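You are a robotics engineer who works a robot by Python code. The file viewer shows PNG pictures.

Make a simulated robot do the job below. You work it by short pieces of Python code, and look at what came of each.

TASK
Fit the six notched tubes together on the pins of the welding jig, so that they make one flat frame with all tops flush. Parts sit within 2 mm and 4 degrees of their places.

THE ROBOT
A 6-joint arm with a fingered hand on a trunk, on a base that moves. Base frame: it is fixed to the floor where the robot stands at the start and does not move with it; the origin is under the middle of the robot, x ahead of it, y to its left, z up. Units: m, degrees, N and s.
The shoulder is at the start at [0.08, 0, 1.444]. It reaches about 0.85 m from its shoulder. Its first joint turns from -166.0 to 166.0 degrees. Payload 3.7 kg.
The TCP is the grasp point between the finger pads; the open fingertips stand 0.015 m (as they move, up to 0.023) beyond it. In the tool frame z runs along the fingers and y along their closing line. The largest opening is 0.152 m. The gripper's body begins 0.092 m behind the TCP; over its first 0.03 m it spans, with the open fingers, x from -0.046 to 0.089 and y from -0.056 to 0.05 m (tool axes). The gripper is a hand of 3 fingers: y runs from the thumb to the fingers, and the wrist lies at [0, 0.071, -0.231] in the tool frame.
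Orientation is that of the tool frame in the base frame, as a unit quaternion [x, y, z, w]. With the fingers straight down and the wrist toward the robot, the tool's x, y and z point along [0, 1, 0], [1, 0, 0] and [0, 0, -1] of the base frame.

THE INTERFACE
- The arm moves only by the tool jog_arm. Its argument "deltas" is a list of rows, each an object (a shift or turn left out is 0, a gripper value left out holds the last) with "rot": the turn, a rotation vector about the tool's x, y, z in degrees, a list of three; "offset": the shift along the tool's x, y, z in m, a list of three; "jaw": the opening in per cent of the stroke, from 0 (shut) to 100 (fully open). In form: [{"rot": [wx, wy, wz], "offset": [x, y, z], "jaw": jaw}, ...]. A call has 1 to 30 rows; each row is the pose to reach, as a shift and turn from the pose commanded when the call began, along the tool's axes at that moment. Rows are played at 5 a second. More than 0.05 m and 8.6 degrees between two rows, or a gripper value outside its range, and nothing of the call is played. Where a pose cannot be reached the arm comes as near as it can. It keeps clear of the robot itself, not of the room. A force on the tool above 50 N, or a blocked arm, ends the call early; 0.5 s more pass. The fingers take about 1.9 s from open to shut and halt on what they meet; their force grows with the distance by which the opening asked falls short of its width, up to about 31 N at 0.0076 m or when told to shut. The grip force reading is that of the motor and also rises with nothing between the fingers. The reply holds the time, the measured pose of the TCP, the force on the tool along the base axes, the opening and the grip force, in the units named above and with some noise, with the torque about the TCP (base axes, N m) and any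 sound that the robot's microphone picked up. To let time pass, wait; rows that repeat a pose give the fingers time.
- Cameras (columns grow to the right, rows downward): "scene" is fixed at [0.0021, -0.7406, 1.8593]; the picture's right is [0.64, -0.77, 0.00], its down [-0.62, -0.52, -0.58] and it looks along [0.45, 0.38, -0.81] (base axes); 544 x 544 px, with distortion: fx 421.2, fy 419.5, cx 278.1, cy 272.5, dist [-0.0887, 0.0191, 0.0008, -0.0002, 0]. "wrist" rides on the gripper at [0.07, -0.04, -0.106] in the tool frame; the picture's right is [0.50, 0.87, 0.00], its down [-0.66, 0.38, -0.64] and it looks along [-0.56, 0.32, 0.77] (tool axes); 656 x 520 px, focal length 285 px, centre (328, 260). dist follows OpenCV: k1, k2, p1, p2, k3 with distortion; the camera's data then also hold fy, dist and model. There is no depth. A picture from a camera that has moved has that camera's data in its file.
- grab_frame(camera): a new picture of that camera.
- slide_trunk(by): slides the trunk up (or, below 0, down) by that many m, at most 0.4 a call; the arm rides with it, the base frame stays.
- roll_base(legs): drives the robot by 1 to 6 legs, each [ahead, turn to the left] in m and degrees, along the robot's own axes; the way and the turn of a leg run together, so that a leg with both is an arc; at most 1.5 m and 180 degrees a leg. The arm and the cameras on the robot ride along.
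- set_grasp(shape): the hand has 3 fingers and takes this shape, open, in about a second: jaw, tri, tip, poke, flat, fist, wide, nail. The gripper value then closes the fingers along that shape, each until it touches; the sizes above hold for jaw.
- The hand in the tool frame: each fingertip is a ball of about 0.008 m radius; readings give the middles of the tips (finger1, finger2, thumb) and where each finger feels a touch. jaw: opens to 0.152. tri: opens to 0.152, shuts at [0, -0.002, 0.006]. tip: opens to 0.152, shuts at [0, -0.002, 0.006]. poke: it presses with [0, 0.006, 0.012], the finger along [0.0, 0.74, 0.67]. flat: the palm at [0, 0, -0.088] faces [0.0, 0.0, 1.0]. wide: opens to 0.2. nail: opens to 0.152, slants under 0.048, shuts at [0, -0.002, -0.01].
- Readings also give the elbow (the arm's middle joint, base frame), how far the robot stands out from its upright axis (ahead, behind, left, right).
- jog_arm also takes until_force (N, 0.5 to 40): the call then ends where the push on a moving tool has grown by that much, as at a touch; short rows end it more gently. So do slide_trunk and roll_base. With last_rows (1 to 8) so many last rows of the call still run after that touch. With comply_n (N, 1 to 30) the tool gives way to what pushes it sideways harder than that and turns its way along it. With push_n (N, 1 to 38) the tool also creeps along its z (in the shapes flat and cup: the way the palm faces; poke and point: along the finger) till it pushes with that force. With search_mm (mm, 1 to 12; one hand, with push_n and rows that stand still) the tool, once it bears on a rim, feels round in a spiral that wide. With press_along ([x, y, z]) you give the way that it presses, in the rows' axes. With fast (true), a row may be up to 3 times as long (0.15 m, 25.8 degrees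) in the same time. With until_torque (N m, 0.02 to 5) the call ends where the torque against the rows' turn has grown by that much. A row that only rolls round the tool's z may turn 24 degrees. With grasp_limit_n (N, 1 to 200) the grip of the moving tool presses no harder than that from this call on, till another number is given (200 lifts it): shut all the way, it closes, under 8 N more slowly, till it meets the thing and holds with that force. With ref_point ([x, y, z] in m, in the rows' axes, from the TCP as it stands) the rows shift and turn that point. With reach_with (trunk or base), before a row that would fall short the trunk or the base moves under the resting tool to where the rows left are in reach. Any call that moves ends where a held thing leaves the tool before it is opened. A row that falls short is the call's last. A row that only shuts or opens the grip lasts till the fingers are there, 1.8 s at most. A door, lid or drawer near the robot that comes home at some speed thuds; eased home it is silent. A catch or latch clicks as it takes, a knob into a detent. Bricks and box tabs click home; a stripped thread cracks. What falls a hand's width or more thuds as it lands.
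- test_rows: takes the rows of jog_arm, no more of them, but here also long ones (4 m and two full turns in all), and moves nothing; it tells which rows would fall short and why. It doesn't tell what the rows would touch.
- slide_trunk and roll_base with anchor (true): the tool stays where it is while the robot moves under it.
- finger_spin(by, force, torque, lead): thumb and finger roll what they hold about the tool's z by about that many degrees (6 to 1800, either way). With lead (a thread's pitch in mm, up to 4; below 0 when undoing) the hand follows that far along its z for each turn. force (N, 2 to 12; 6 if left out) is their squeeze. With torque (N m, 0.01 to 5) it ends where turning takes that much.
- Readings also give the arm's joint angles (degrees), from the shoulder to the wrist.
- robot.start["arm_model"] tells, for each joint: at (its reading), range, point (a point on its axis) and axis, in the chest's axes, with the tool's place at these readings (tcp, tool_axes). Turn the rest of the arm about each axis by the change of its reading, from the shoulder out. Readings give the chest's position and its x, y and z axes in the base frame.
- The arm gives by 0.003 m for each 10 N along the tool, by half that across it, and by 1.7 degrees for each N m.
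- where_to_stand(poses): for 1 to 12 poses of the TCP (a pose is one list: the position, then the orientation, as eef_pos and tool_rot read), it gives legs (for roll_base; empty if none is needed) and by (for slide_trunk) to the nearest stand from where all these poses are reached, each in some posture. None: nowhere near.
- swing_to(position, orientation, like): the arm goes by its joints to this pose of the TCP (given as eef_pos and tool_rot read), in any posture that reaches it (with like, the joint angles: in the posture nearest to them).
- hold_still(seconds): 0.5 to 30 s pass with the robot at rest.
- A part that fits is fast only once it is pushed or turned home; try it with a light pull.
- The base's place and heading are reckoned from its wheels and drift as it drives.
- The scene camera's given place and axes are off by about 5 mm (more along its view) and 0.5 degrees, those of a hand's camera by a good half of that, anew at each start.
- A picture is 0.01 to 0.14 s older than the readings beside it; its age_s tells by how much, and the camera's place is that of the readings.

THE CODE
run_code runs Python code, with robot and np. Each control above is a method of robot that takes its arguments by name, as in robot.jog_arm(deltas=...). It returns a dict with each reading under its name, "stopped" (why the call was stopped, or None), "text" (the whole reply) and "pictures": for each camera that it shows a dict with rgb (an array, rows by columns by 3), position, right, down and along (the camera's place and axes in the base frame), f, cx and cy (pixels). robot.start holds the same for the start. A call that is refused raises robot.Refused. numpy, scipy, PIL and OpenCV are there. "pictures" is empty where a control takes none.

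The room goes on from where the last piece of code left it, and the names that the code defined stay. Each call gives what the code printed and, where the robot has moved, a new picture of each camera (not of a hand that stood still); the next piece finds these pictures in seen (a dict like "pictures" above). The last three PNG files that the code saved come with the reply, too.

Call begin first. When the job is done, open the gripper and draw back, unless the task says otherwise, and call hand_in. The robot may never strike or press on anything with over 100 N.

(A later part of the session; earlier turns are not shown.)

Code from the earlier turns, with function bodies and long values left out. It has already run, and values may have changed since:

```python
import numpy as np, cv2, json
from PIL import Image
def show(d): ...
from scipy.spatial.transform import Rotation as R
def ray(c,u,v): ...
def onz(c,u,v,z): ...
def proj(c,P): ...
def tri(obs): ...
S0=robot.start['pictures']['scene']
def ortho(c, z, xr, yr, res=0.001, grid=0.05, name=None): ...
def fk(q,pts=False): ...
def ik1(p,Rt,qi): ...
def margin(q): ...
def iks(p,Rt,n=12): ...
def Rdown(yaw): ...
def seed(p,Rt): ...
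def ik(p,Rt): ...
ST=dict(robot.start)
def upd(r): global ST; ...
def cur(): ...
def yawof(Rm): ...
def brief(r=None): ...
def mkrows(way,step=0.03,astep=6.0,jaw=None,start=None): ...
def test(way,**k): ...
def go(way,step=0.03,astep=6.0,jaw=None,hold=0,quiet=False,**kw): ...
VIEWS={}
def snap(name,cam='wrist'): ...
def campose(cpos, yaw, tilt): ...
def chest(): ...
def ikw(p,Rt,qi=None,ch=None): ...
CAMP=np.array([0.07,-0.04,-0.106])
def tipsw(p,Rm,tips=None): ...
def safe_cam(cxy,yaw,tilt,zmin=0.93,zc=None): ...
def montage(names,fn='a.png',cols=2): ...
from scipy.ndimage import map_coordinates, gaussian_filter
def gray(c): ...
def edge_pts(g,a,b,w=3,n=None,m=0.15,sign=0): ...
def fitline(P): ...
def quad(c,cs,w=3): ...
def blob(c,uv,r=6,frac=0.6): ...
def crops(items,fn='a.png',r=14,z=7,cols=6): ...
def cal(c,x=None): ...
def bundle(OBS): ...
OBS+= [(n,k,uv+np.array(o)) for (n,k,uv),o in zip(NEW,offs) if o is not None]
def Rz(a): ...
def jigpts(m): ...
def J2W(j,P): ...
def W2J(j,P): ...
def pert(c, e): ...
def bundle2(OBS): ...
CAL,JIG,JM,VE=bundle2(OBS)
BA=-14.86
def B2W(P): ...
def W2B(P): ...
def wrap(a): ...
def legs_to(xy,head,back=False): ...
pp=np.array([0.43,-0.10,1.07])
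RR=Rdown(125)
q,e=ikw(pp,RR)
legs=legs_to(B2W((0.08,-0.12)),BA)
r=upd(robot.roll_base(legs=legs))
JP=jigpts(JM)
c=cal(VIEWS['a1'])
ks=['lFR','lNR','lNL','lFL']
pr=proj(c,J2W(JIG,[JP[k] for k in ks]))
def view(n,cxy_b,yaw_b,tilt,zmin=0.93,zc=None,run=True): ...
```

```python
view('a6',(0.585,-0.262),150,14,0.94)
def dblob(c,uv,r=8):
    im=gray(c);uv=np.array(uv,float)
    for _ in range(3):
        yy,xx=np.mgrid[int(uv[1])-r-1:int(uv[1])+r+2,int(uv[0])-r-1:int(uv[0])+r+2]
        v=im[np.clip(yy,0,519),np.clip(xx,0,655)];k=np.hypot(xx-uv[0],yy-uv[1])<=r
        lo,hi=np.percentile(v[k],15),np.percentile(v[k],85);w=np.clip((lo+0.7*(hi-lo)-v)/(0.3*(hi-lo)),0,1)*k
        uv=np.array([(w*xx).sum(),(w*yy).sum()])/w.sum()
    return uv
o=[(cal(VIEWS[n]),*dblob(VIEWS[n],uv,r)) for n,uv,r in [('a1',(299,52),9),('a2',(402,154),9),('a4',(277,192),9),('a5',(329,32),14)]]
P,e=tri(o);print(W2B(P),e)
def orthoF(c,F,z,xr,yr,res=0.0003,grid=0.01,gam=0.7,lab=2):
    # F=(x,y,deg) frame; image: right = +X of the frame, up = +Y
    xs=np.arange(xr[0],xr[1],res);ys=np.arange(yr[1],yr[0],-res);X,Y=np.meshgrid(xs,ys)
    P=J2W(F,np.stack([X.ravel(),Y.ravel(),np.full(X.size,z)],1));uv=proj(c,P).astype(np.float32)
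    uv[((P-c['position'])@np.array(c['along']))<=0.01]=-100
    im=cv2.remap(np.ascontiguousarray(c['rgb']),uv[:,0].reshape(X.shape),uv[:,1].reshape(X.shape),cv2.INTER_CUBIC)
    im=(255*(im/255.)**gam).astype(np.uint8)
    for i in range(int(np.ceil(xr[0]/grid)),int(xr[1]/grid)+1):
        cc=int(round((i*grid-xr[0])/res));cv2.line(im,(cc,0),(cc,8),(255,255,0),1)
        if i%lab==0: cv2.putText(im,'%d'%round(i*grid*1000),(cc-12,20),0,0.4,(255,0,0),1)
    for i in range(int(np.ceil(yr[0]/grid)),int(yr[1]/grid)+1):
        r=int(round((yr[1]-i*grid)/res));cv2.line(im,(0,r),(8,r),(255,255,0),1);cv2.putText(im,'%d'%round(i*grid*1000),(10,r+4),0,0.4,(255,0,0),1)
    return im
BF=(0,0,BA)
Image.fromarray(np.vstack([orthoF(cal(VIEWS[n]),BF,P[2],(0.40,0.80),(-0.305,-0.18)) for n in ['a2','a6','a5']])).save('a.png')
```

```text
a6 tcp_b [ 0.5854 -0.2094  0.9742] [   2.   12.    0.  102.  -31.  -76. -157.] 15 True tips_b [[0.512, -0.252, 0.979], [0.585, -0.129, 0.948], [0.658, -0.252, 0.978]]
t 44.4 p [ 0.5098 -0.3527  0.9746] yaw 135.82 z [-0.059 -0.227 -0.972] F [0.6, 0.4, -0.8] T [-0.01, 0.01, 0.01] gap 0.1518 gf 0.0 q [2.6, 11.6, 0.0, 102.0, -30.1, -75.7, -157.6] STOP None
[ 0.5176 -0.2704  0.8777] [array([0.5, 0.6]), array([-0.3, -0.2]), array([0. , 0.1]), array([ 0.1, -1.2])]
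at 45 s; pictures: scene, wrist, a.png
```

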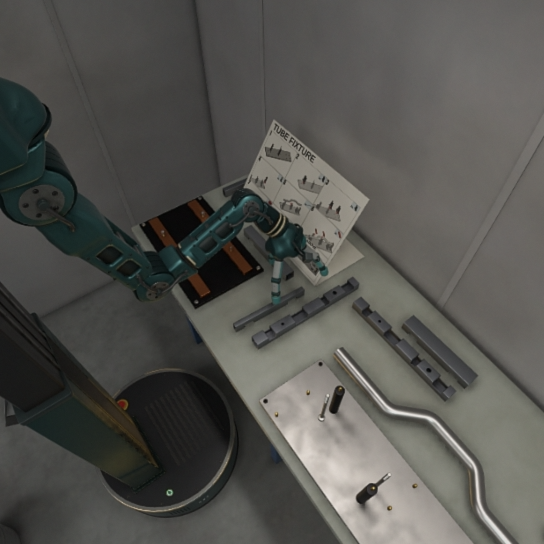

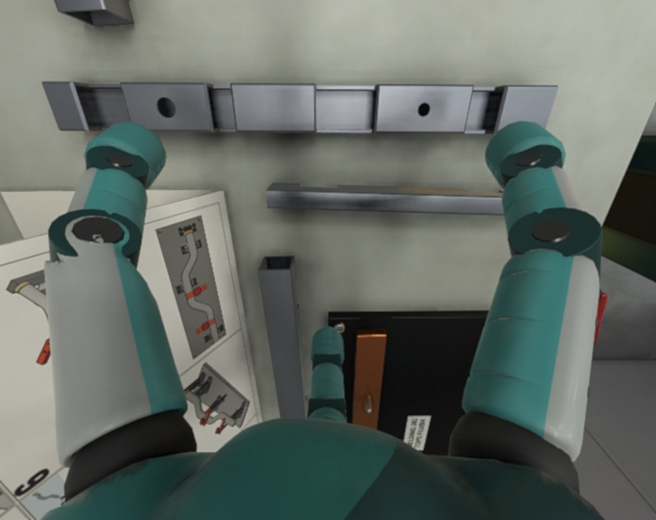

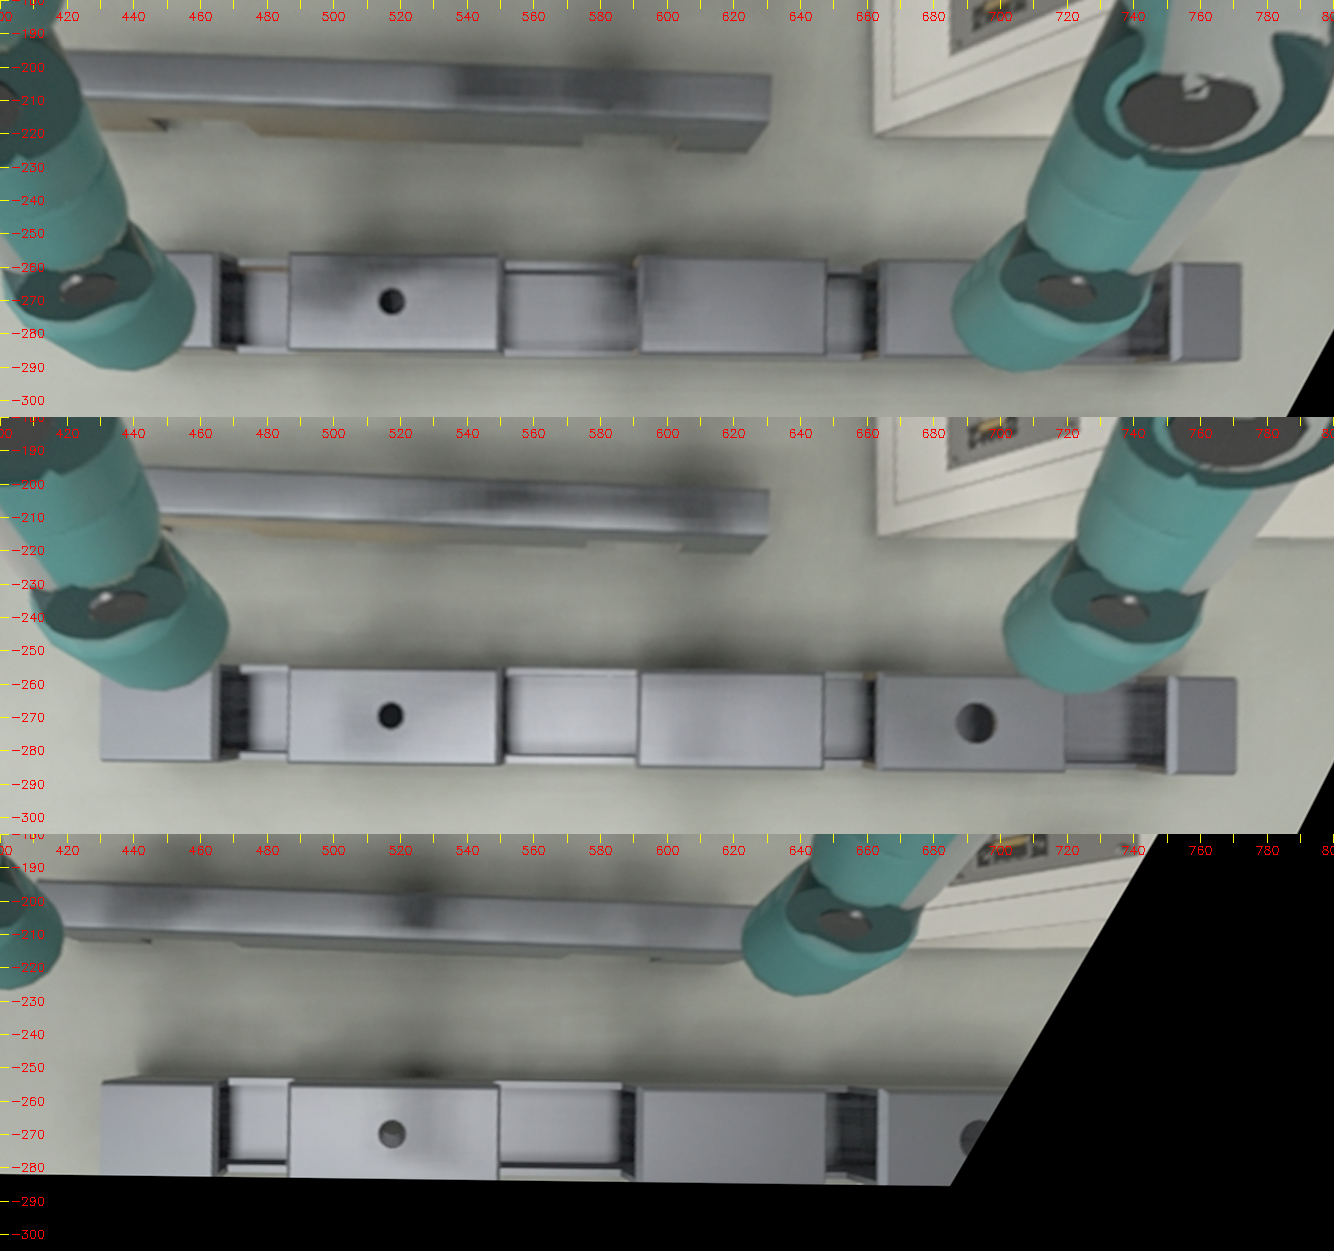

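```python
pp=B2W((0.56,-0.27,0.96));RR=Rdown(90+BA);q,e=ikw(pp,RR);print(q,e)
go([(pp,RR)])
TIPS={}
for j in (70,50,40,30,25,20,15,10,0):
    r=upd(robot.jog_arm(deltas=[{'jaw':j}]*3));TIPS[j]=np.array(r['fingertips']);print(j,r['finger_gap'],r['fingertips'],r['grasp_force'])
    if j in (40,20): snap('f%d'%j);snap('fs%d'%j,'scene')
r=upd(robot.jog_arm(deltas=[{'jaw':35}]*3))
montage(['f40','f20'])
Image.fromarray(np.hstack([cv2.resize(VIEWS[n]['rgb'][190:340,200:350],None,fx=4,fy=4,interpolation=cv2.INTER_CUBIC) for n in ('fs40','fs20')])).save('b.png')
```

```text
[  13.6406   19.0505    0.       91.2248  -39.507   -98.2983 -111.787 ] 2.5797794184493824e-09
t 47.7 p [ 0.4744 -0.4032  0.9589] yaw 75.18 z [ 0.001  0.004 -1.   ] F [-0.1, 0.1, 0.2] T [0.04, -0.03, 0.03] gap 0.1518 gf 0.0 q [13.5, 19.4, 0.0, 90.4, -39.3, -98.1, -111.3] STOP None
70 0.1047 [[0.0533, 0.0304, 0.0062], [-0.0529, 0.0309, 0.006], [-0.0003, -0.0618, 0.0061]] 0.0
50 0.0743 [[0.0397, 0.0237, 0.0061], [-0.0388, 0.0231, 0.0058], [-0.0009, -0.0459, 0.0055]] 0.1
40 0.0604 [[0.0327, 0.0185, 0.0058], [-0.0336, 0.019, 0.0063], [0.0002, -0.0388, 0.0049]] 0.0
30 0.0461 [[0.0274, 0.016, 0.0063], [-0.0271, 0.0168, 0.0059], [-0.0002, -0.0316, 0.0059]] 0.1
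25 0.0377 [[0.0225, 0.0126, 0.0046], [-0.0221, 0.0129, 0.0042], [-0.0003, -0.0263, 0.0065]] 0.1
20 0.0313 [[0.0202, 0.0107, 0.0062], [-0.0202, 0.0111, 0.0068], [0.0001, -0.024, 0.0072]] 0.0
15 0.022 [[0.0162, 0.009, 0.0056], [-0.0162, 0.0091, 0.0061], [-0.0003, -0.0199, 0.0059]] 0.1
10 0.0142 [[0.0126, 0.0078, 0.0061], [-0.0134, 0.0076, 0.0065], [-0.0001, -0.0167, 0.006]] 0.1
0 0.0003 [[0.0047, 0.0035, 0.0054], [-0.0048, 0.0025, 0.0063], [-0.0008, -0.0057, 0.0061]] 31.0
at 61 s; pictures: scene, wrist, a.png, b.png
```

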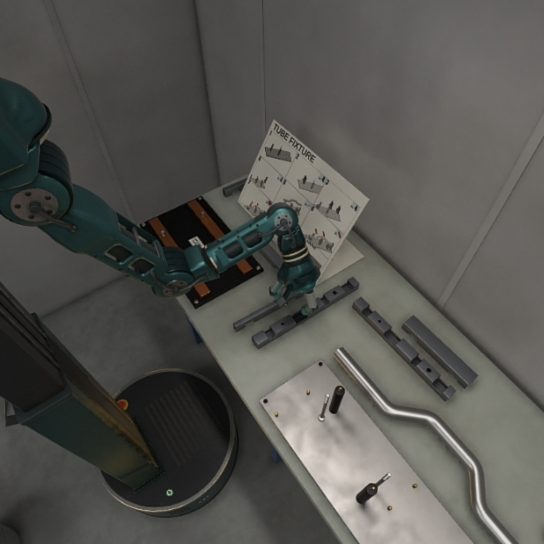

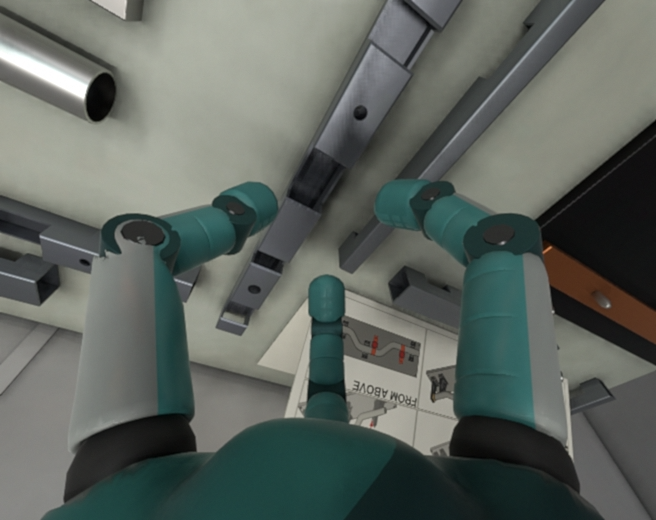

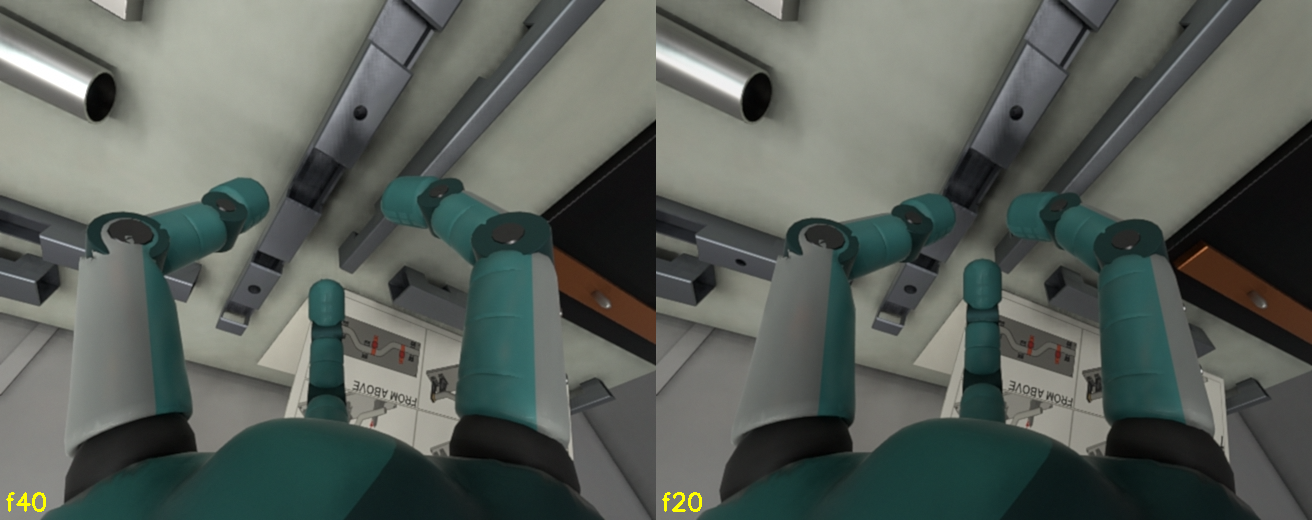

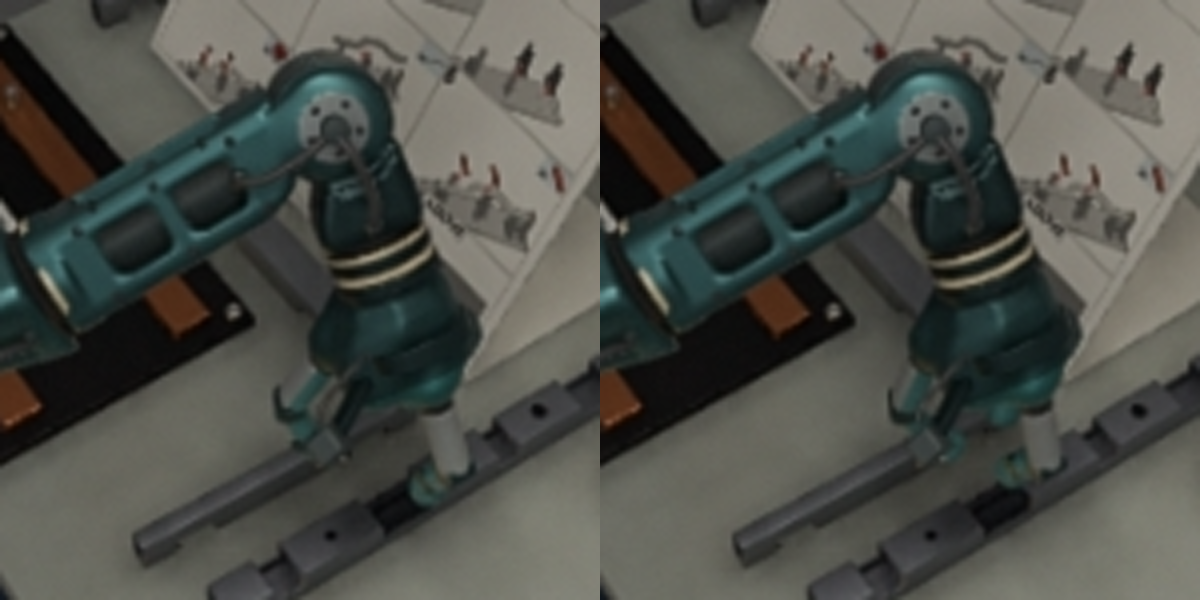

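```python
A=[];b=[];Rs=[]
for n,c in VIEWS.items():
    if 'dist' in c: continue
    Rm=R.from_quat(c['st']['tool_rot']).as_matrix();d=np.array(c['position'])-c['st']['eef_pos']
    Rs.append(Rm.T@np.stack([c['right'],c['down'],c['along']],1));A.append(np.hstack([Rm,np.eye(3)]));b.append(d)
    print(n,(d-Rm@np.array([0.07,-0.04,-0.106]))*1000)
x=np.linalg.lstsq(np.vstack(A),np.concatenate(b),rcond=None)[0];print(x*1000)
CAMR=R.from_matrix(np.array(Rs)).mean().as_matrix();print(CAMR,np.degrees((R.from_matrix(np.array(Rs))*R.from_matrix(CAMR).inv()).magnitude()))
def on_plane(c,u,v,n,d):
    o,r=ray(c,u,v);return o+r*(d-n@o)/(n@r)
nY=B2W((0,1.,0))
print('sign TR',W2B(on_plane(S0,369.5,199,nY,-0.209)),'BR',W2B(on_plane(S0,315,284.5,nY,-0.209)))
P,e=tri([(cal(VIEWS[n]),*uv) for n,uv in [('k1',(213,313)),('k2',(295,353)),('j1',(227,384)),('v1',(263,333)),('j3',(55,98))]]);print('sign BL',W2B(P),e)
print('sign TL',W2B(on_plane(S0,275,120,nY,W2B(P)[1])))
P,e=tri([(cal(VIEWS[n]),*uv) for n,uv in [('a1',(207,172)),('a2',(214,221)),('a6',(224,190)),('a4',(212,335))]]);print('sign BR',W2B(P),e)
```

```text
v1 [-0.392   1.7134 -0.3266]
j1 [ 0.2946  1.3958 -1.5095]
j2 [-1.2927 -0.0559 -0.9207]
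j3 [0.3675 0.4445 1.0364]
j4 [ 1.8055 -0.3472 -0.9565]
k1 [-0.3374  1.2285 -1.0862]
k2 [-1.2575 -0.8096  0.2835]
k3 [-0.6605  0.409   0.8518]
k4 [0.3768 0.6038 1.0669]
a1 [-0.6399  0.3944 -0.96  ]
a2 [-1.4859 -0.401   0.6464]
a4 [-1.2885  0.0092 -0.4239]
a5 [-0.185   2.2823  0.9094]
a6 [ 0.6996  0.6581 -0.2148]
f40 [ 0.0568 -0.0132  0.1234]
f20 [ 0.0568 -0.0132  0.1234]
[  69.4282  -40.079  -105.3076   -0.6961    0.3954    0.6585]
[[ 0.4999 -0.6627 -0.5576]
 [ 0.8661  0.3825  0.3219]
 [-0.0001 -0.6439  0.7651]] [0.2203 0.0919 0.1282 0.1127 0.1265 0.0405 0.2102 0.1241 0.1113 0.2242 0.1158 0.1977 0.1098 0.1443 0.168  0.1704]
sign TR [ 0.8356 -0.209   1.0946] BR [ 0.6803 -0.209   0.8317]
sign BL [0.6658 0.2072 0.8556] [array([-0.8,  2.2]), array([1., 2.]), array([-1.3,  0.2]), array([ 0.7, -2.7]), array([1.5, 0.7])]
sign TL [0.8282 0.2072 1.1012]
sign BR [ 0.6703 -0.2113  0.8552] [array([-0.1,  0. ]), array([-0.4,  1.1]), array([ 0.1, -0.8]), array([ 0.2, -0.5])]
at 61 s; pictures: none, as the robot has not moved
```

```python
for n,c in VIEWS.items():
    if 'dist' in c: continue
    c.setdefault('given',{k:np.array(c[k]) for k in ('position','right','down','along')})
def setpose(c,wp,wr):
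    Rm=R.from_quat(c['st']['tool_rot']).as_matrix();g=c['given']
    pe=np.array(c['st']['eef_pos'])+Rm@CAMP;Re=Rm@CAMR;Rg=R.from_matrix(np.stack([g['right'],g['down'],g['along']],1)).as_matrix()
    c['position']=g['position']*(1-wp)+wp*pe
    Rn=Rg@R.from_rotvec(wr*R.from_matrix(Rg.T@Re).as_rotvec()).as_matrix()
    c['right'],c['down'],c['along']=Rn.T
import io,contextlib
for wp,wr in [(0,0),(1,1),(1,0),(0.5,0.5)]:
    for c in VIEWS.values():
        if 'given' in c: setpose(c,wp,wr)
    with contextlib.redirect_stdout(io.StringIO()):
        out=bundle2(OBS)
    E=np.array(list(out[3].values()));print(wp,wr,'pos rms',E[:,:3].std()*1000,'rot',np.degrees(E[:,3:].std()),out[0][:3]*1000,np.degrees(out[0][3:6]),out[1],out[2])
```

```text
0 0 pos rms 0.4579254972171058 rot 0.040955946057809965 [ 0.7909 -0.3577 -1.2949] [ 0.1213 -0.2515  0.2117] [  0.4783  -0.0162 -14.8592] [ 0.0144  0.0354  0.8614  0.103   0.1777  0.8634  0.0698  0.0916 -0.083   0.8882  0.8885]
1 1 pos rms 0.4577459604326974 rot 0.04435363498131058 [ 0.8648  0.2682 -2.611 ] [ 0.1047 -0.1782  0.1671] [  0.4782  -0.0164 -14.793 ] [ 0.0145  0.0355  0.8621  0.1034  0.1784  0.8642  0.0701  0.0919 -0.0833  0.889   0.8893]
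1 0 pos rms 0.4840604993639186 rot 0.03803931900372496 [ 0.7045  0.334  -2.3995] [ 0.1096 -0.1729  0.0969] [  0.4784  -0.0163 -14.7192] [ 0.0145  0.0355  0.8621  0.1033  0.1783  0.8641  0.0701  0.0919 -0.0833  0.889   0.8893]
0.5 0.5 pos rms 0.27344395941191135 rot 0.03562194313404495 [ 0.8324 -0.0358 -2.0083] [ 0.1127 -0.214   0.1864] [  0.4782  -0.0163 -14.8229] [ 0.0144  0.0354  0.8618  0.1032  0.178   0.8638  0.07    0.0918 -0.0832  0.8886  0.8889]
at 61 s; pictures: none, as the robot has not moved
```

```python
for n,c in VIEWS.items():
    if 'given' in c:
        st=c['st'];pf,Rf=fk(np.array(st['joint angles']));cR=np.array(st['chest axes']).T;pf=cR@pf+st['chest position'];Rf=cR@Rf
        pc=pf+Rf@CAMP
        print(n,np.round((pc-c['position'])*1000,1), np.round(out[3][n][:3]*1000,1) if n in out[3] else '')
CAL,JIG,JM,VE=out;JP=jigpts(JM)
def snap(name,cam='wrist'):
    r=robot.grab_frame(camera=cam);c=dict(r['pictures'][cam])
    c['st']={k:v for k,v in ST.items() if k!='pictures'}
    if cam=='wrist':
        c['given']={k:np.array(c[k]) for k in ('position','right','down','along')};setpose(c,0.5,0.5)
    VIEWS[name]=c;return c
def toolpose(c):
    Rm=np.stack([c['right'],c['down'],c['along']],1)@CAMR.T
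    return c['position']-Rm@CAMP,Rm
def toolcam(rgb):
    # the calibrated wrist camera in the tool frame
    return cal(dict(position=CAMP,right=CAMR[:,0],down=CAMR[:,1],along=CAMR[:,2],f=285.1,cx=328.,cy=260.,rgb=rgb))
c=VIEWS['f20'];im=cv2.resize(c['rgb'],None,fx=2,fy=2,interpolation=cv2.INTER_CUBIC);tc=toolcam(c['rgb'])
for t in TIPS[20]:
    uv=proj(tc,t)[0]*2+0.5;rad=0.008*285/((t-tc['position'])@tc['along'])*2
    cv2.circle(im,(int(uv[0]),int(uv[1])),int(rad),(255,0,0),1)
Image.fromarray(im[300:700,400:900]).resize((1000,800)).save('a.png')
for n in ['a2','a6','a5','a4','f20']:
    c=cal(VIEWS[n]);uv=proj(c,B2W((0.5175,-0.270,0.878)))[0];uv2=proj(c,B2W((0.693,-0.2715,0.878)))[0]
    print(n,W2B(onz(c,*dblob(VIEWS[n],uv,10 if n!='a5' else 14),0.878)),W2B(onz(c,*dblob(VIEWS[n],uv2,13 if n=='a6' else 8),0.878)) if n in('a6','f20') else '')
```

```text
v1 [ 0.7 -1.6 -1.3] [ 0.1 -0.2 -0.1]
j1 [ 0.6 -0.5 -0.6] [0.4 0.2 0.4]
j2 [-1.4 -0.  -0.3] [-0.4 -0.5  0.1]
j3 [-1.8  0.8 -0.3] [-0.3  0.3 -0.1]
j4 [-0.9 -0.3 -1.1] [ 0.2  0.  -0.4]
k1 [-0.9 -0.   0.1] [-0.1 -0.3  0.3]
k2 [-0.1  0.3 -0.2] [-0.4  0.4 -0.1]
k3 [ 0.9  0.1 -0. ] [ 0.5 -0.2 -0.2]
k4 [0.5 1.  0.8] [0.  0.2 0.2]
a1 [-0.5  0.2 -0.8] 
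a2 [-0.6 -0.5 -1.3] 
a4 [-0.6 -0.3 -1.5] 
a5 [-0.1  0.1 -1. ] 
a6 [ 0.9 -0.5 -0.3] 
f40 [ 0.7 -0.5 -0.3] 
f20 [ 0.7 -0.5 -0.3] 
a2 [ 0.5176 -0.2698  0.878 ] 
a6 [ 0.5166 -0.2702  0.878 ] [ 0.6928 -0.2721  0.878 ]
a5 [ 0.5179 -0.2709  0.878 ] 
a4 [ 0.5185 -0.2702  0.878 ] 
f20 [ 0.5181 -0.27    0.878 ] [ 0.6938 -0.2718  0.878 ]
at 61 s; pictures: a.png
```

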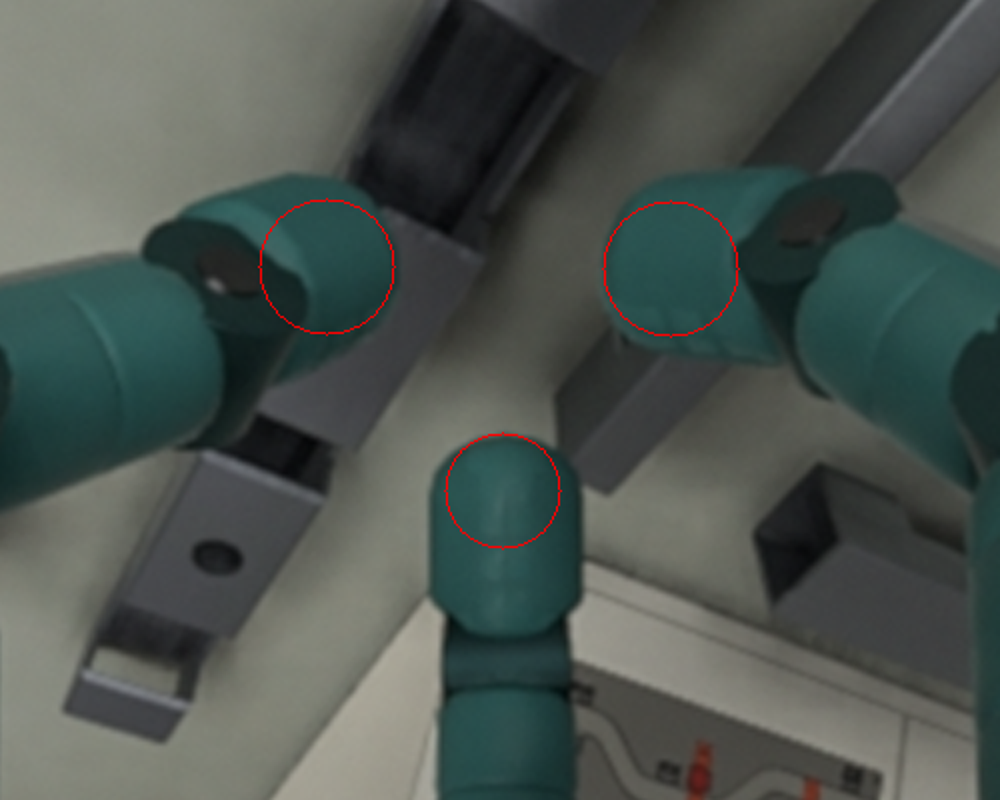

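```python
def cur():
    Rm=R.from_quat(ST['tool_rot']).as_matrix();p=np.array(ST['eef_pos'],float)
    g=ST.get('pictures',{}).get('wrist')
    if g is not None:
        Rg=R.from_matrix(np.stack([g['right'],g['down'],g['along']],1)).as_matrix()@CAMR.T
        pg=np.array(g['position'])-Rg@CAMP
        if np.linalg.norm(pg-p)<0.005:
            p=(p+pg)/2;Rm=Rm@R.from_rotvec(0.5*R.from_matrix(Rm.T@Rg).as_rotvec()).as_matrix()
    return p,Rm
def still(s=0.5):
    r=robot.hold_still(seconds=s);r=dict(r);r['pictures']=robot.grab_frame(camera='wrist')['pictures'];return upd(r)
def perr(p,Rt):
    pc,Rc=cur();return np.array(p)-pc,np.degrees(R.from_matrix(Rt@Rc.T).as_rotvec())
def settle(p,Rt,tol=0.0006,atol=0.25,n=3,**kw):
    for i in range(n):
        dp,dr=perr(p,Rt)
        if np.abs(dp).max()<tol and np.abs(dr).max()<atol: break
        r=go([(p,Rt)],hold=2,quiet=True,**kw)
        if r['stopped']: break
    dp,dr=perr(p,Rt);print('settle err mm',np.round(W2B(dp)*1000,1),'deg',np.round(W2B(dr),2),'F',ST['contact_force'])
def stat():
    p,Rm=cur();print('B pos',W2B(p),'yaw_b %.2f'%(wrap(yawof(Rm)-BA-180)+180),'z_b',W2B(Rm[:,2]),'F_b',np.round(W2B(ST.get('mean force',ST['contact_force'])),1),'T_b',np.round(W2B(ST['wrist_torque']),2),'gap',ST['finger_gap'],'gf',ST['grasp_force'],'tips',ST['fingertips'],{k:v for k,v in ST.items() if 'touch' in k or 'sound' in k or 'heard' in k},ST['stopped'])
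RR=Rdown(89.4+BA)
for z in (0.90,0.864): print(ikw(B2W((0.599,-0.2638,z)),RR))
r=go([(B2W((0.599,-0.2638,0.93)),RR),(B2W((0.599,-0.2638,0.90)),RR)],jaw=40,hold=2);print(r.keys(),r['pictures'].keys())
settle(B2W((0.599,-0.2638,0.90)),RR);stat()
```

```text
(array([ 11.8005,  25.1173,   0.    ,  68.3466, -39.4502, -86.7984, -99.2548]), np.float64(1.8010451452301738e-11))
(array([ 11.7993,  26.2794,   0.    ,  58.4775, -40.091 , -80.1016, -93.6502]), np.float64(1.7396351770845608e-08))
t 62.7 p [ 0.5104 -0.4081  0.8999] yaw 74.71 z [ 0.     0.002 -1.   ] F [0.1, 0.2, 0.1] T [0.0, -0.02, 0.01] gap 0.0583 gf 0.0 q [11.7, 25.0, 0.0, 68.4, -39.3, -86.8, -99.4] STOP None
dict_keys(['stopped', 'text', 'time_s', 'eef_pos', 'tool_rot', 'contact_force', 'mean force', 'wrist_torque', 'finger_gap', 'grasp_force', 'shape', 'fingertips', 'joint angles', 'elbow', "joints allow a turn about the tool's z of", 'trunk travel left (down, up)', 'robot x, y, heading', 'stands out', 'chest position', 'chest axes', 'pictures']) dict_keys([])
settle err mm [-0.5  0.8 -0.1] deg [0.09 0.24 0.17] F [-0.3, -0.2, 0.2]
B pos [ 0.5995 -0.2646  0.9001] yaw_b 89.23 z_b [ 0.0042 -0.0015 -1.    ] F_b [-0.2 -0.  -0. ] T_b [0.02 0.01 0.  ] gap 0.0583 gf 0.1 tips [[0.0331, 0.0198, 0.0078], [-0.0329, 0.0187, 0.0071], [0.0003, -0.0387, 0.0072]] {} None
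at 65 s; pictures: scene, wrist
```

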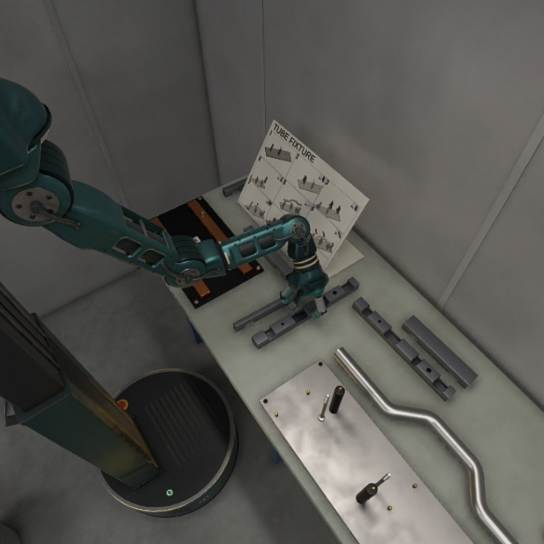

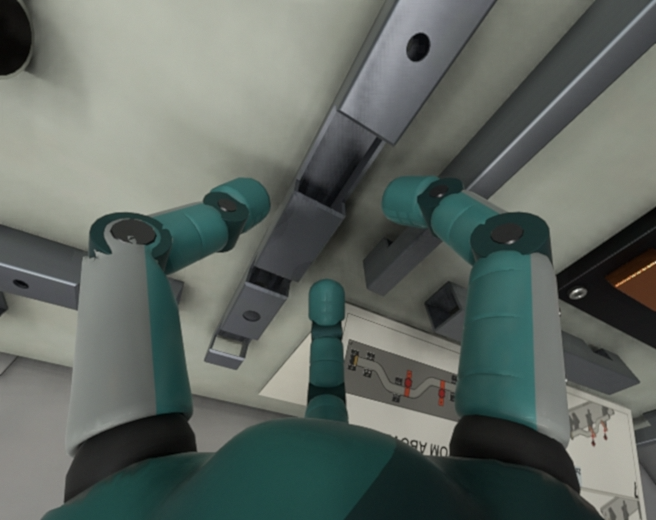

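```python
def upd(r):
    global ST
    if 'eef_pos' in r:
        r=dict(r);r['pictures']=robot.grab_frame(camera='wrist')['pictures'];ST=r
    return r
still()
settle(B2W((0.599,-0.2638,0.885)),RR)
r=go([(B2W((0.599,-0.2638,0.858)),RR)],step=0.002,until_force=3.0);print(r['text']);stat()
```

```text
settle err mm [-0.6 -0.5 -0.5] deg [ 0.08 -0.11  0.16] F [-0.9, 0.9, 0.2]
t 70.7 p [ 0.5127 -0.4078  0.8667] yaw 74.37 z [ 0.003  0.006 -1.   ] F [0.0, -0.6, -0.6] T [-0.01, 0.01, 0.01] gap 0.0586 gf 0.2 q [11.9, 26.4, 0.0, 58.8, -39.7, -80.3, -93.9] STOP stopped in row 13: the force on the tool changed by as much as was asked; the commanded pose now lies on the row's line, as far along as the tool got
time_s: 70.7
eef_pos: [0.5127, -0.4078, 0.8667]
tool_rot: [0.136, 0.991, 0.003, 0.001]
contact_force: [0.0, -0.6, -0.6]
wrist_torque: [-0.01, 0.01, 0.01]
finger_gap: 0.0586
grasp_force: 0.2
shape: jaw
fingertips: [[0.0324, 0.0187, 0.0061], [-0.0328, 0.0188, 0.0059], [0.0003, -0.0387, 0.0072]]
joint angles: [11.9, 26.4, 0.0, 58.8, -39.7, -80.3, -93.9]
elbow: [0.2982, -0.235, 1.1555]
joints allow a turn about the tool's z of: [50.0, -60.0]
trunk travel left (down, up): [-0.805, 0.035]
robot x, y, heading: [0.058, -0.1379, -12.8]
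stands out: [0.58, 0.268, 0.304, 0.304]
chest position: [0.0521, -0.1398, 1.4438]
chest axes: [[0.9751, -0.2219, -0.0001], [0.2219, 0.9751, 0.0001], [0.0001, -0.0001, 1.0]]
stopped in row 13: the force on the tool changed by as much as was asked; the commanded pose now lies on the row's line, as far along as the tool got
B pos [ 0.5999 -0.2632  0.8666] yaw_b 89.27 z_b [ 0.0013  0.0063 -1.    ] F_b [ 0.2 -0.6 -0.6] T_b [-0.01  0.01  0.01] gap 0.0586 gf 0.2 tips [[0.0324, 0.0187, 0.0061], [-0.0328, 0.0188, 0.0059], [0.0003, -0.0387, 0.0072]] {} stopped in row 13: the force on the tool changed by as much as was asked; the commanded pose now lies on the row's line, as far along as the tool got
at 71 s; pictures: scene, wrist
```

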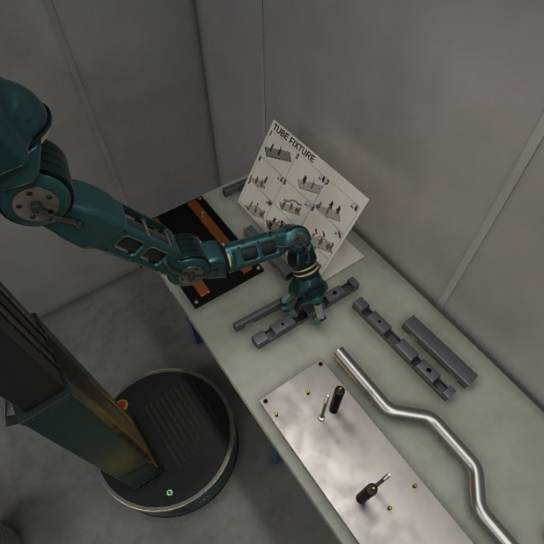

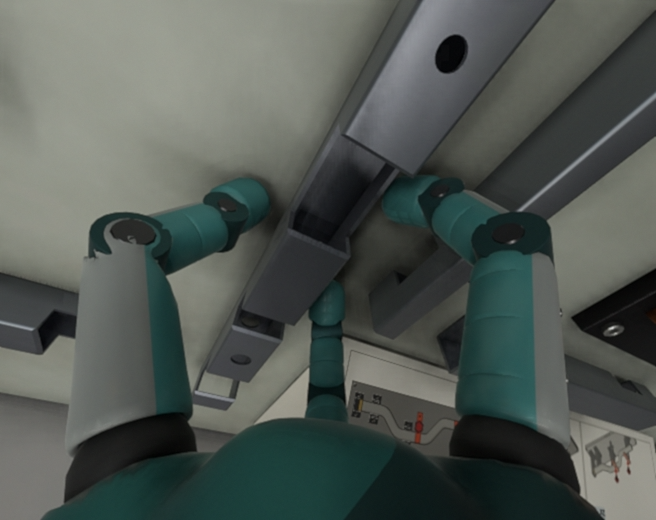

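```python
snap('g0')
r=upd(robot.jog_arm(deltas=[{'offset':[0,0,-0.0005],'jaw':32},{'offset':[0,0,-0.0005],'jaw':26},{'offset':[0,0,-0.0005],'jaw':20},{'offset':[0,0,-0.0005],'jaw':0},{'offset':[0,0,-0.0005],'jaw':0},{'offset':[0,0,-0.0005],'jaw':0}],grasp_limit_n=25));print(r['text']);stat();snap('g1')
```

```text
time_s: 73.0
eef_pos: [0.512, -0.4089, 0.866]
tool_rot: [0.133, 0.991, 0.001, 0.001]
contact_force: [-0.8, 0.3, -0.4]
mean force: [0.42, 0.88, -0.08]
wrist_torque: [-0.03, 0.06, 0.04]
finger_gap: 0.041
grasp_force: 25.1
shape: jaw
fingertips: [[0.0124, 0.0069, 0.001], [-0.0132, 0.0071, 0.001], [0.0002, -0.0334, 0.0063]]
touch: [[0.0135, 0.0019, 0.0064], [-0.0136, 0.0023, 0.0063], [0.0001, -0.0278, 0.006]]
joint angles: [11.8, 26.1, 0.0, 59.2, -40.0, -80.4, -94.1]
elbow: [0.2944, -0.2304, 1.1515]
joints allow a turn about the tool's z of: [50.0, -60.0]
trunk travel left (down, up): [-0.805, 0.035]
robot x, y, heading: [0.058, -0.1379, -12.8]
stands out: [0.569, 0.268, 0.304, 0.304]
chest position: [0.0519, -0.1397, 1.4438]
chest axes: [[0.9751, -0.222, 0.0], [0.222, 0.9751, 0.0001], [0.0, -0.0001, 1.0]]
B pos [ 0.5998 -0.2636  0.8668] yaw_b 89.57 z_b [ 0.0014  0.0019 -1.    ] F_b [ 0.2  1.  -0.1] T_b [-0.04  0.05  0.04] gap 0.041 gf 25.1 tips [[0.0124, 0.0069, 0.001], [-0.0132, 0.0071, 0.001], [0.0002, -0.0334, 0.0063]] {'touch': [[0.0135, 0.0019, 0.0064], [-0.0136, 0.0023, 0.0063], [0.0001, -0.0278, 0.006]]} None
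at 73 s; pictures: scene, wrist
```

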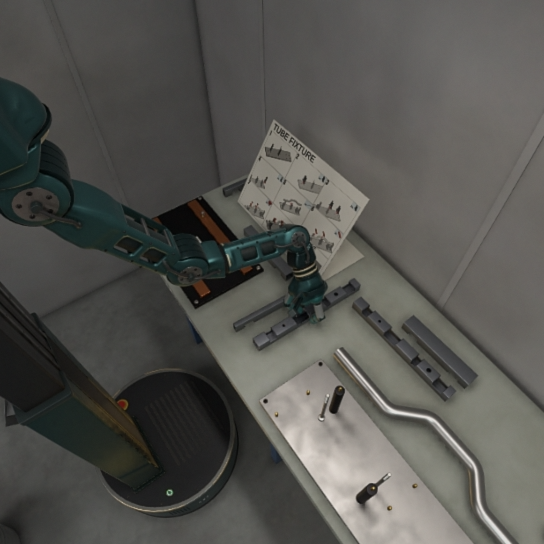

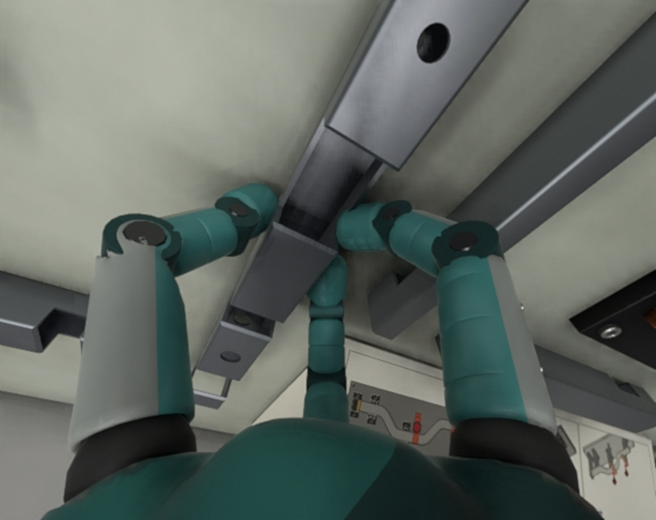

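```python
p,Rm=cur()
r=go([(p+[0,0,0.025],RR)],step=0.004,hold=3);still(0.6);stat();snap('g2')
montage(['g1','g2'])
```

```text
t 75.5 p [ 0.5115 -0.4079  0.8917] yaw 74.71 z [ 0.005  0.005 -1.   ] F [-0.3, -0.9, -5.0] T [0.05, -0.03, -0.02] gap 0.0408 gf 25.1 q [12.0, 25.2, 0.0, 66.4, -39.2, -85.1, -98.3] STOP None
B pos [ 0.6001 -0.2635  0.8916] yaw_b 89.53 z_b [ 0.0027  0.0053 -1.    ] F_b [ 0.1  0.  -4.7] T_b [ 0.08 -0.03  0.01] gap 0.0406 gf 24.8 tips [[0.0124, 0.0069, 0.001], [-0.0132, 0.0071, 0.001], [0.0002, -0.0334, 0.0063]] {'touch': [[0.0132, 0.0022, 0.0059], [-0.0129, 0.0014, 0.0062], [0.0001, -0.0276, 0.0059]]} None
at 76 s; pictures: scene, wrist, a.png
```

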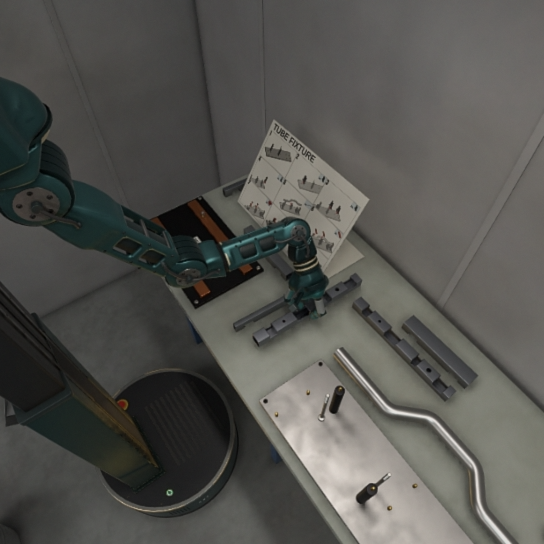

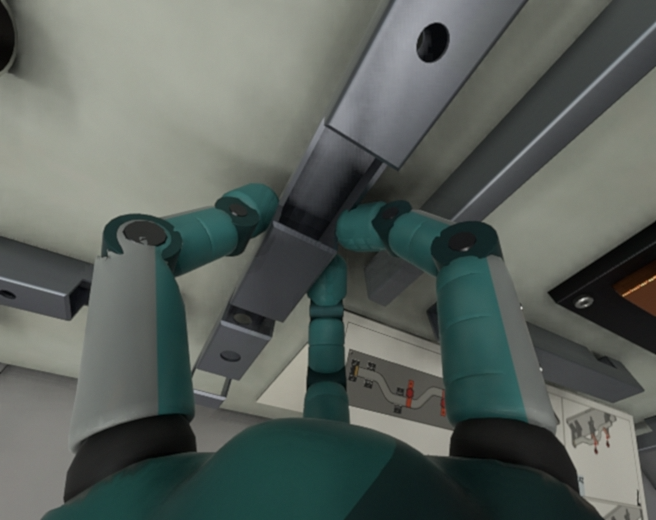

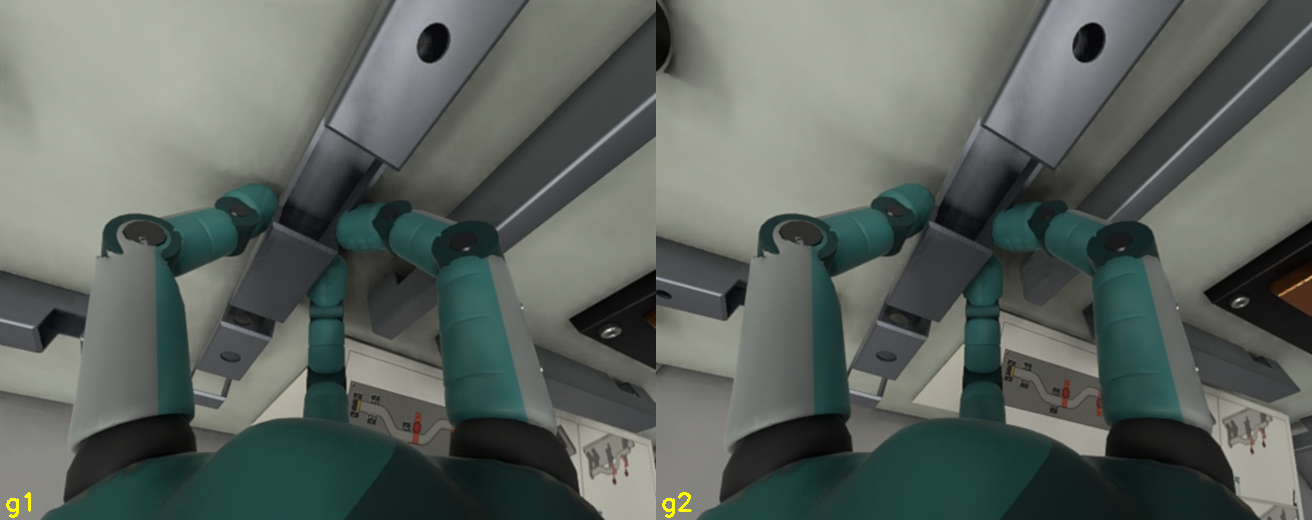

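```python
# refine top height from near views
o=[(cal(VIEWS[n]),*dblob(VIEWS[n],uv,r)) for n,uv,r in [('a1',(299,52),9),('a2',(402,154),9),('a4',(277,192),9),('a6',(423,109),10),('g0',(451,54),26),('f20',(360,113),11)]]
P,e=tri(o);print(W2B(P),e)
ZT=P[2]
ims=[orthoF(cal(VIEWS[n]),BF,ZT,(0.49,0.79),(-0.305,-0.24),res=0.00022) for n in ['a6','g0','g1']]
Image.fromarray(np.vstack(ims)).save('a.png')
```

```text
[ 0.5178 -0.2704  0.8806] [array([0.3, 0.9]), array([ 0.7, -0.1]), array([-0.2, -0.2]), array([-0.6, -0.5]), array([-0.3, -0.5]), array([0.1, 0.2])]
at 76 s; pictures: a.png
```

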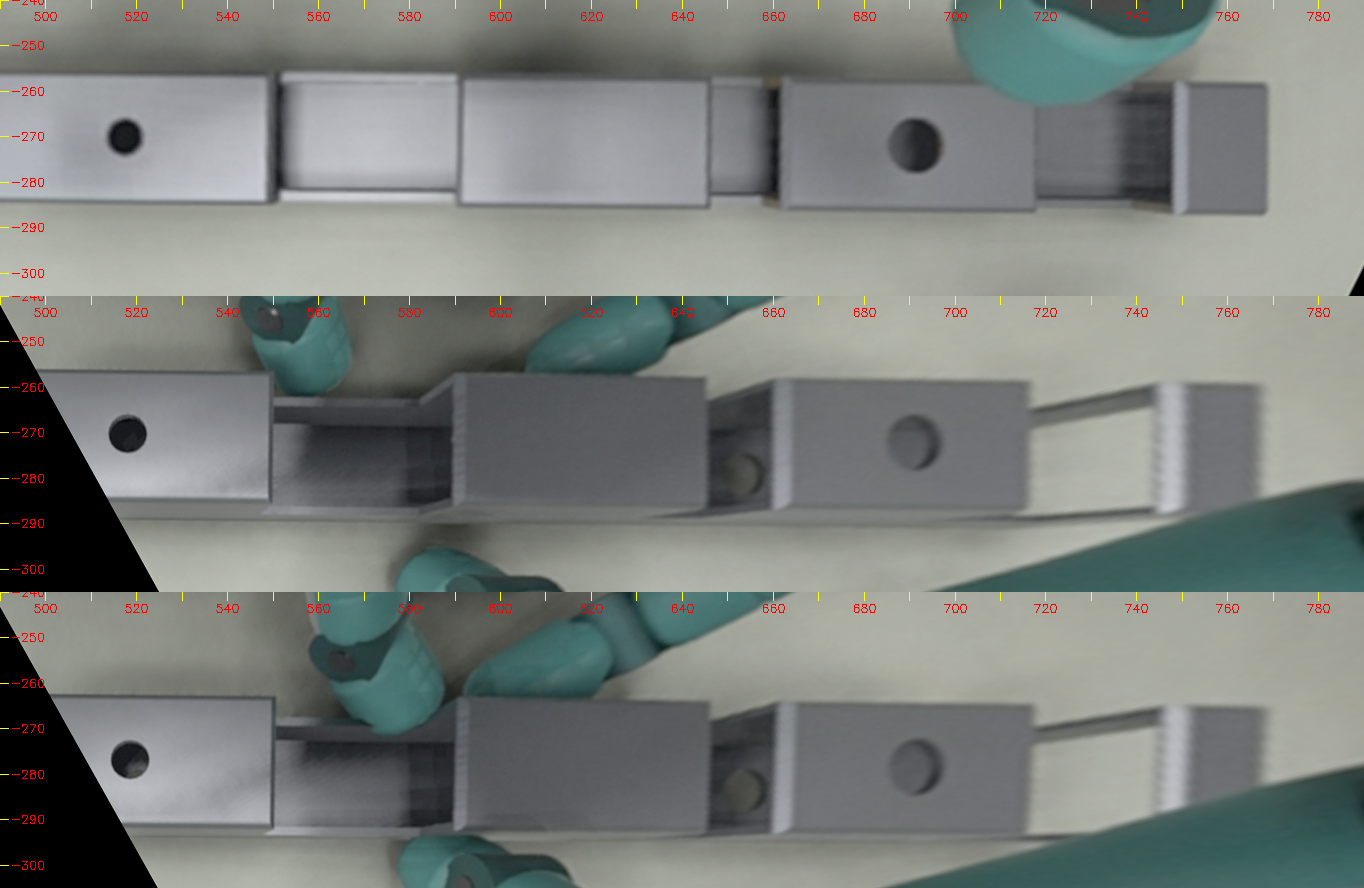

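```python
def circ_fit(c,P0,rad,srch=0.003,nrm=(0,0,1),sign=1):
    # centre of a dark round hole on the plane through P0; c calibrated camera
    g=gaussian_filter(c['rgb'].astype(float).mean(2),0.6);n=np.array(nrm,float);e1=np.cross([0,1,0],n);e1/=np.linalg.norm(e1);e2=np.cross(n,e1)
    th=np.linspace(0,2*np.pi,48,endpoint=False);D=np.outer(np.cos(th),e1)+np.outer(np.sin(th),e2)
    def sc(P,r):
        a=proj(c,P+D*(r+0.0006));b=proj(c,P+D*(r-0.0006))
        d=sign*(map_coordinates(g,[a[:,1],a[:,0]],order=1)-map_coordinates(g,[b[:,1],b[:,0]],order=1));return np.mean(np.sign(d)*np.sqrt(np.abs(d)))
    P=np.array(P0,float);r=rad
    for s,st in ((srch,0.0005),(0.0005,0.0001)):
        best=max((sc(P+a*e1+b*e2,rr),a,b,rr) for a in np.arange(-s,s+1e-9,st) for b in np.arange(-s,s+1e-9,st) for rr in (r-st/2,r,r+st/2))
        P=P+best[1]*e1+best[2]*e2;r=best[3]
    return P,r,best[0]
def holes_in_hand(n,xs,xb,y,z,spacing=0.175):
    tc=toolcam(VIEWS[n]['rgb'])
    Ps,rs,s1=circ_fit(tc,(xs,y,z),0.0041);Pb,rb,s2=circ_fit(tc,(xb,y,z),0.006,0.004)
    k=spacing/np.linalg.norm(Ps-Pb);o=tc['position'];Ps2=o+(Ps-o)*k;Pb2=o+(Pb-o)*k
    print(n,'raw',Ps,Pb,'r',round(rs,4),round(rb,4),'score',round(s1,1),round(s2,1),'scaled',Ps2,Pb2)
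    return Ps2,Pb2
for n in ('g1','g2'):
    print(toolpose(VIEWS[n])[1][2]);HS,HB=holes_in_hand(n,0.081,-0.092,-0.014,-0.0125)
way=[(B2W((0.595,-0.264,0.95)),Rdown(90+BA)),(B2W((0.48,-0.20,0.97)),Rdown(100+BA)),(B2W((0.43,-0.08,0.97)),Rdown(150+BA)),(B2W((0.42,0.03,0.96)),Rdown(180+BA)),(B2W((0.523,0.107,0.95)),Rdown(180+BA))]
for pp,R_ in way:
    q,e=ikw(pp,R_);print(np.round(q),round(margin(q)),e<1e-3,'ends',W2B(pp+R_@[0.17,-0.013,0]),W2B(pp+R_@[-0.17,-0.013,0]))
print(W2B(J2W(JIG,[0,0,0])))
```

```text
[-0.0014  0.0019 -1.    ]
g1 raw [ 0.0813 -0.0135 -0.0125] [-0.0938 -0.0138 -0.0125] r 0.0043 0.0062 score 10.9 4.1 scaled [ 0.0813 -0.0135 -0.0126] [-0.0937 -0.0138 -0.0126]
[-0.0026  0.0053 -1.    ]
g2 raw [ 0.0813 -0.0136 -0.0125] [-0.0934 -0.014  -0.0125] r 0.0042 0.0062 score 11.1 4.2 scaled [ 0.0813 -0.0136 -0.0123] [-0.0937 -0.014  -0.0123]
[  12.   24.    0.   81.  -39.  -95. -107.] 20 True ends [ 0.425 -0.277  0.95 ] [ 0.765 -0.277  0.95 ]
[   4.    3.    0.  115.  -40. -104. -118.] 11 True ends [ 0.3148 -0.2423  0.97  ] [ 0.6497 -0.1833  0.97  ]
[ -18.  -11.    0.  130.  -30.  -91. -138.] 17 True ends [ 0.3563 -0.2337  0.97  ] [0.5263 0.0607 0.97  ]
[ -37.   -8.    0.  125.  -24.  -85. -146.] 22 True ends [ 0.433 -0.14   0.96 ] [0.433 0.2   0.96 ]
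[ -36.   12.    0.   99.  -24.  -79. -144.] 28 True ends [ 0.536 -0.063  0.95 ] [0.536 0.277 0.95 ]
[0.4664 0.1069 0.    ]
at 76 s; pictures: none, as the robot has not moved
```

```python
way=[(B2W((0.597,-0.266,0.95)),Rdown(90+BA)),(B2W((0.48,-0.266,0.965)),Rdown(90+BA)),(B2W((0.46,-0.18,0.965)),Rdown(110+BA)),(B2W((0.45,-0.08,0.965)),Rdown(150+BA)),(B2W((0.45,0.0,0.96)),Rdown(180+BA)),(B2W((0.46,0.06,0.945)),Rdown(180+BA))]
for pp,R_ in way:
    q,e=ikw(pp,R_);print(np.round(q),round(margin(q)),e<1e-3)
print(test(way,step=0.045,astep=8))
r=go(way[:2],step=0.015);
if not r['stopped']: r=go(way[2:],step=0.015,astep=4,hold=2)
still();stat();snap('h1')
```

```text
[  12.   25.    0.   80.  -39.  -95. -107.] 20 True
[  16.    6.    0.  110.  -40. -102. -117.] 13 True
[   1.   -2.    0.  121.  -38. -100. -122.] 15 True
[ -17.   -8.    0.  127.  -29.  -89. -139.] 20 True
[ -27.   -7.    0.  124.  -19.  -82. -154.] 18 True
[ -37.   -1.    0.  114.  -24.  -81. -144.] 28 True
every row is in reach
fingertips at the last pose, as now bent (base frame): [[0.45, -0.07, 0.943], [0.457, -0.045, 0.942], [0.492, -0.068, 0.937]]
t 79.0 p [ 0.3938 -0.379   0.9643] yaw 75.18 z [-0.006 -0.003 -1.   ] F [0.2, -0.7, -4.9] T [0.06, -0.03, 0.0] gap 0.0406 gf 25.1 q [15.6, 6.2, 0.0, 110.4, -40.1, -102.0, -117.6] STOP None
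t 86.3 p [ 0.4605 -0.0598  0.9451] yaw 164.89 z [-0.003  0.    -1.   ] F [-0.1, 0.9, -4.8] T [0.04, 0.02, -0.05] gap 0.0411 gf 24.8 q [-36.7, -0.4, 0.0, 114.2, -24.1, -81.6, -144.5] STOP None
B pos [0.4596 0.06   0.9451] yaw_b 179.74 z_b [-0.0028 -0.0011 -1.    ] F_b [ 0.2  0.1 -4.4] T_b [0.01 0.07 0.03] gap 0.0411 gf 25.6 tips [[0.0125, 0.0066, 0.0013], [-0.014, 0.0076, 0.0026], [0.0002, -0.0334, 0.0063]] {'touch': [[0.0123, 0.0024, 0.0058], [-0.0134, 0.0019, 0.0059], [0.0001, -0.0278, 0.0069]]} None
at 87 s; pictures: scene, wrist
```

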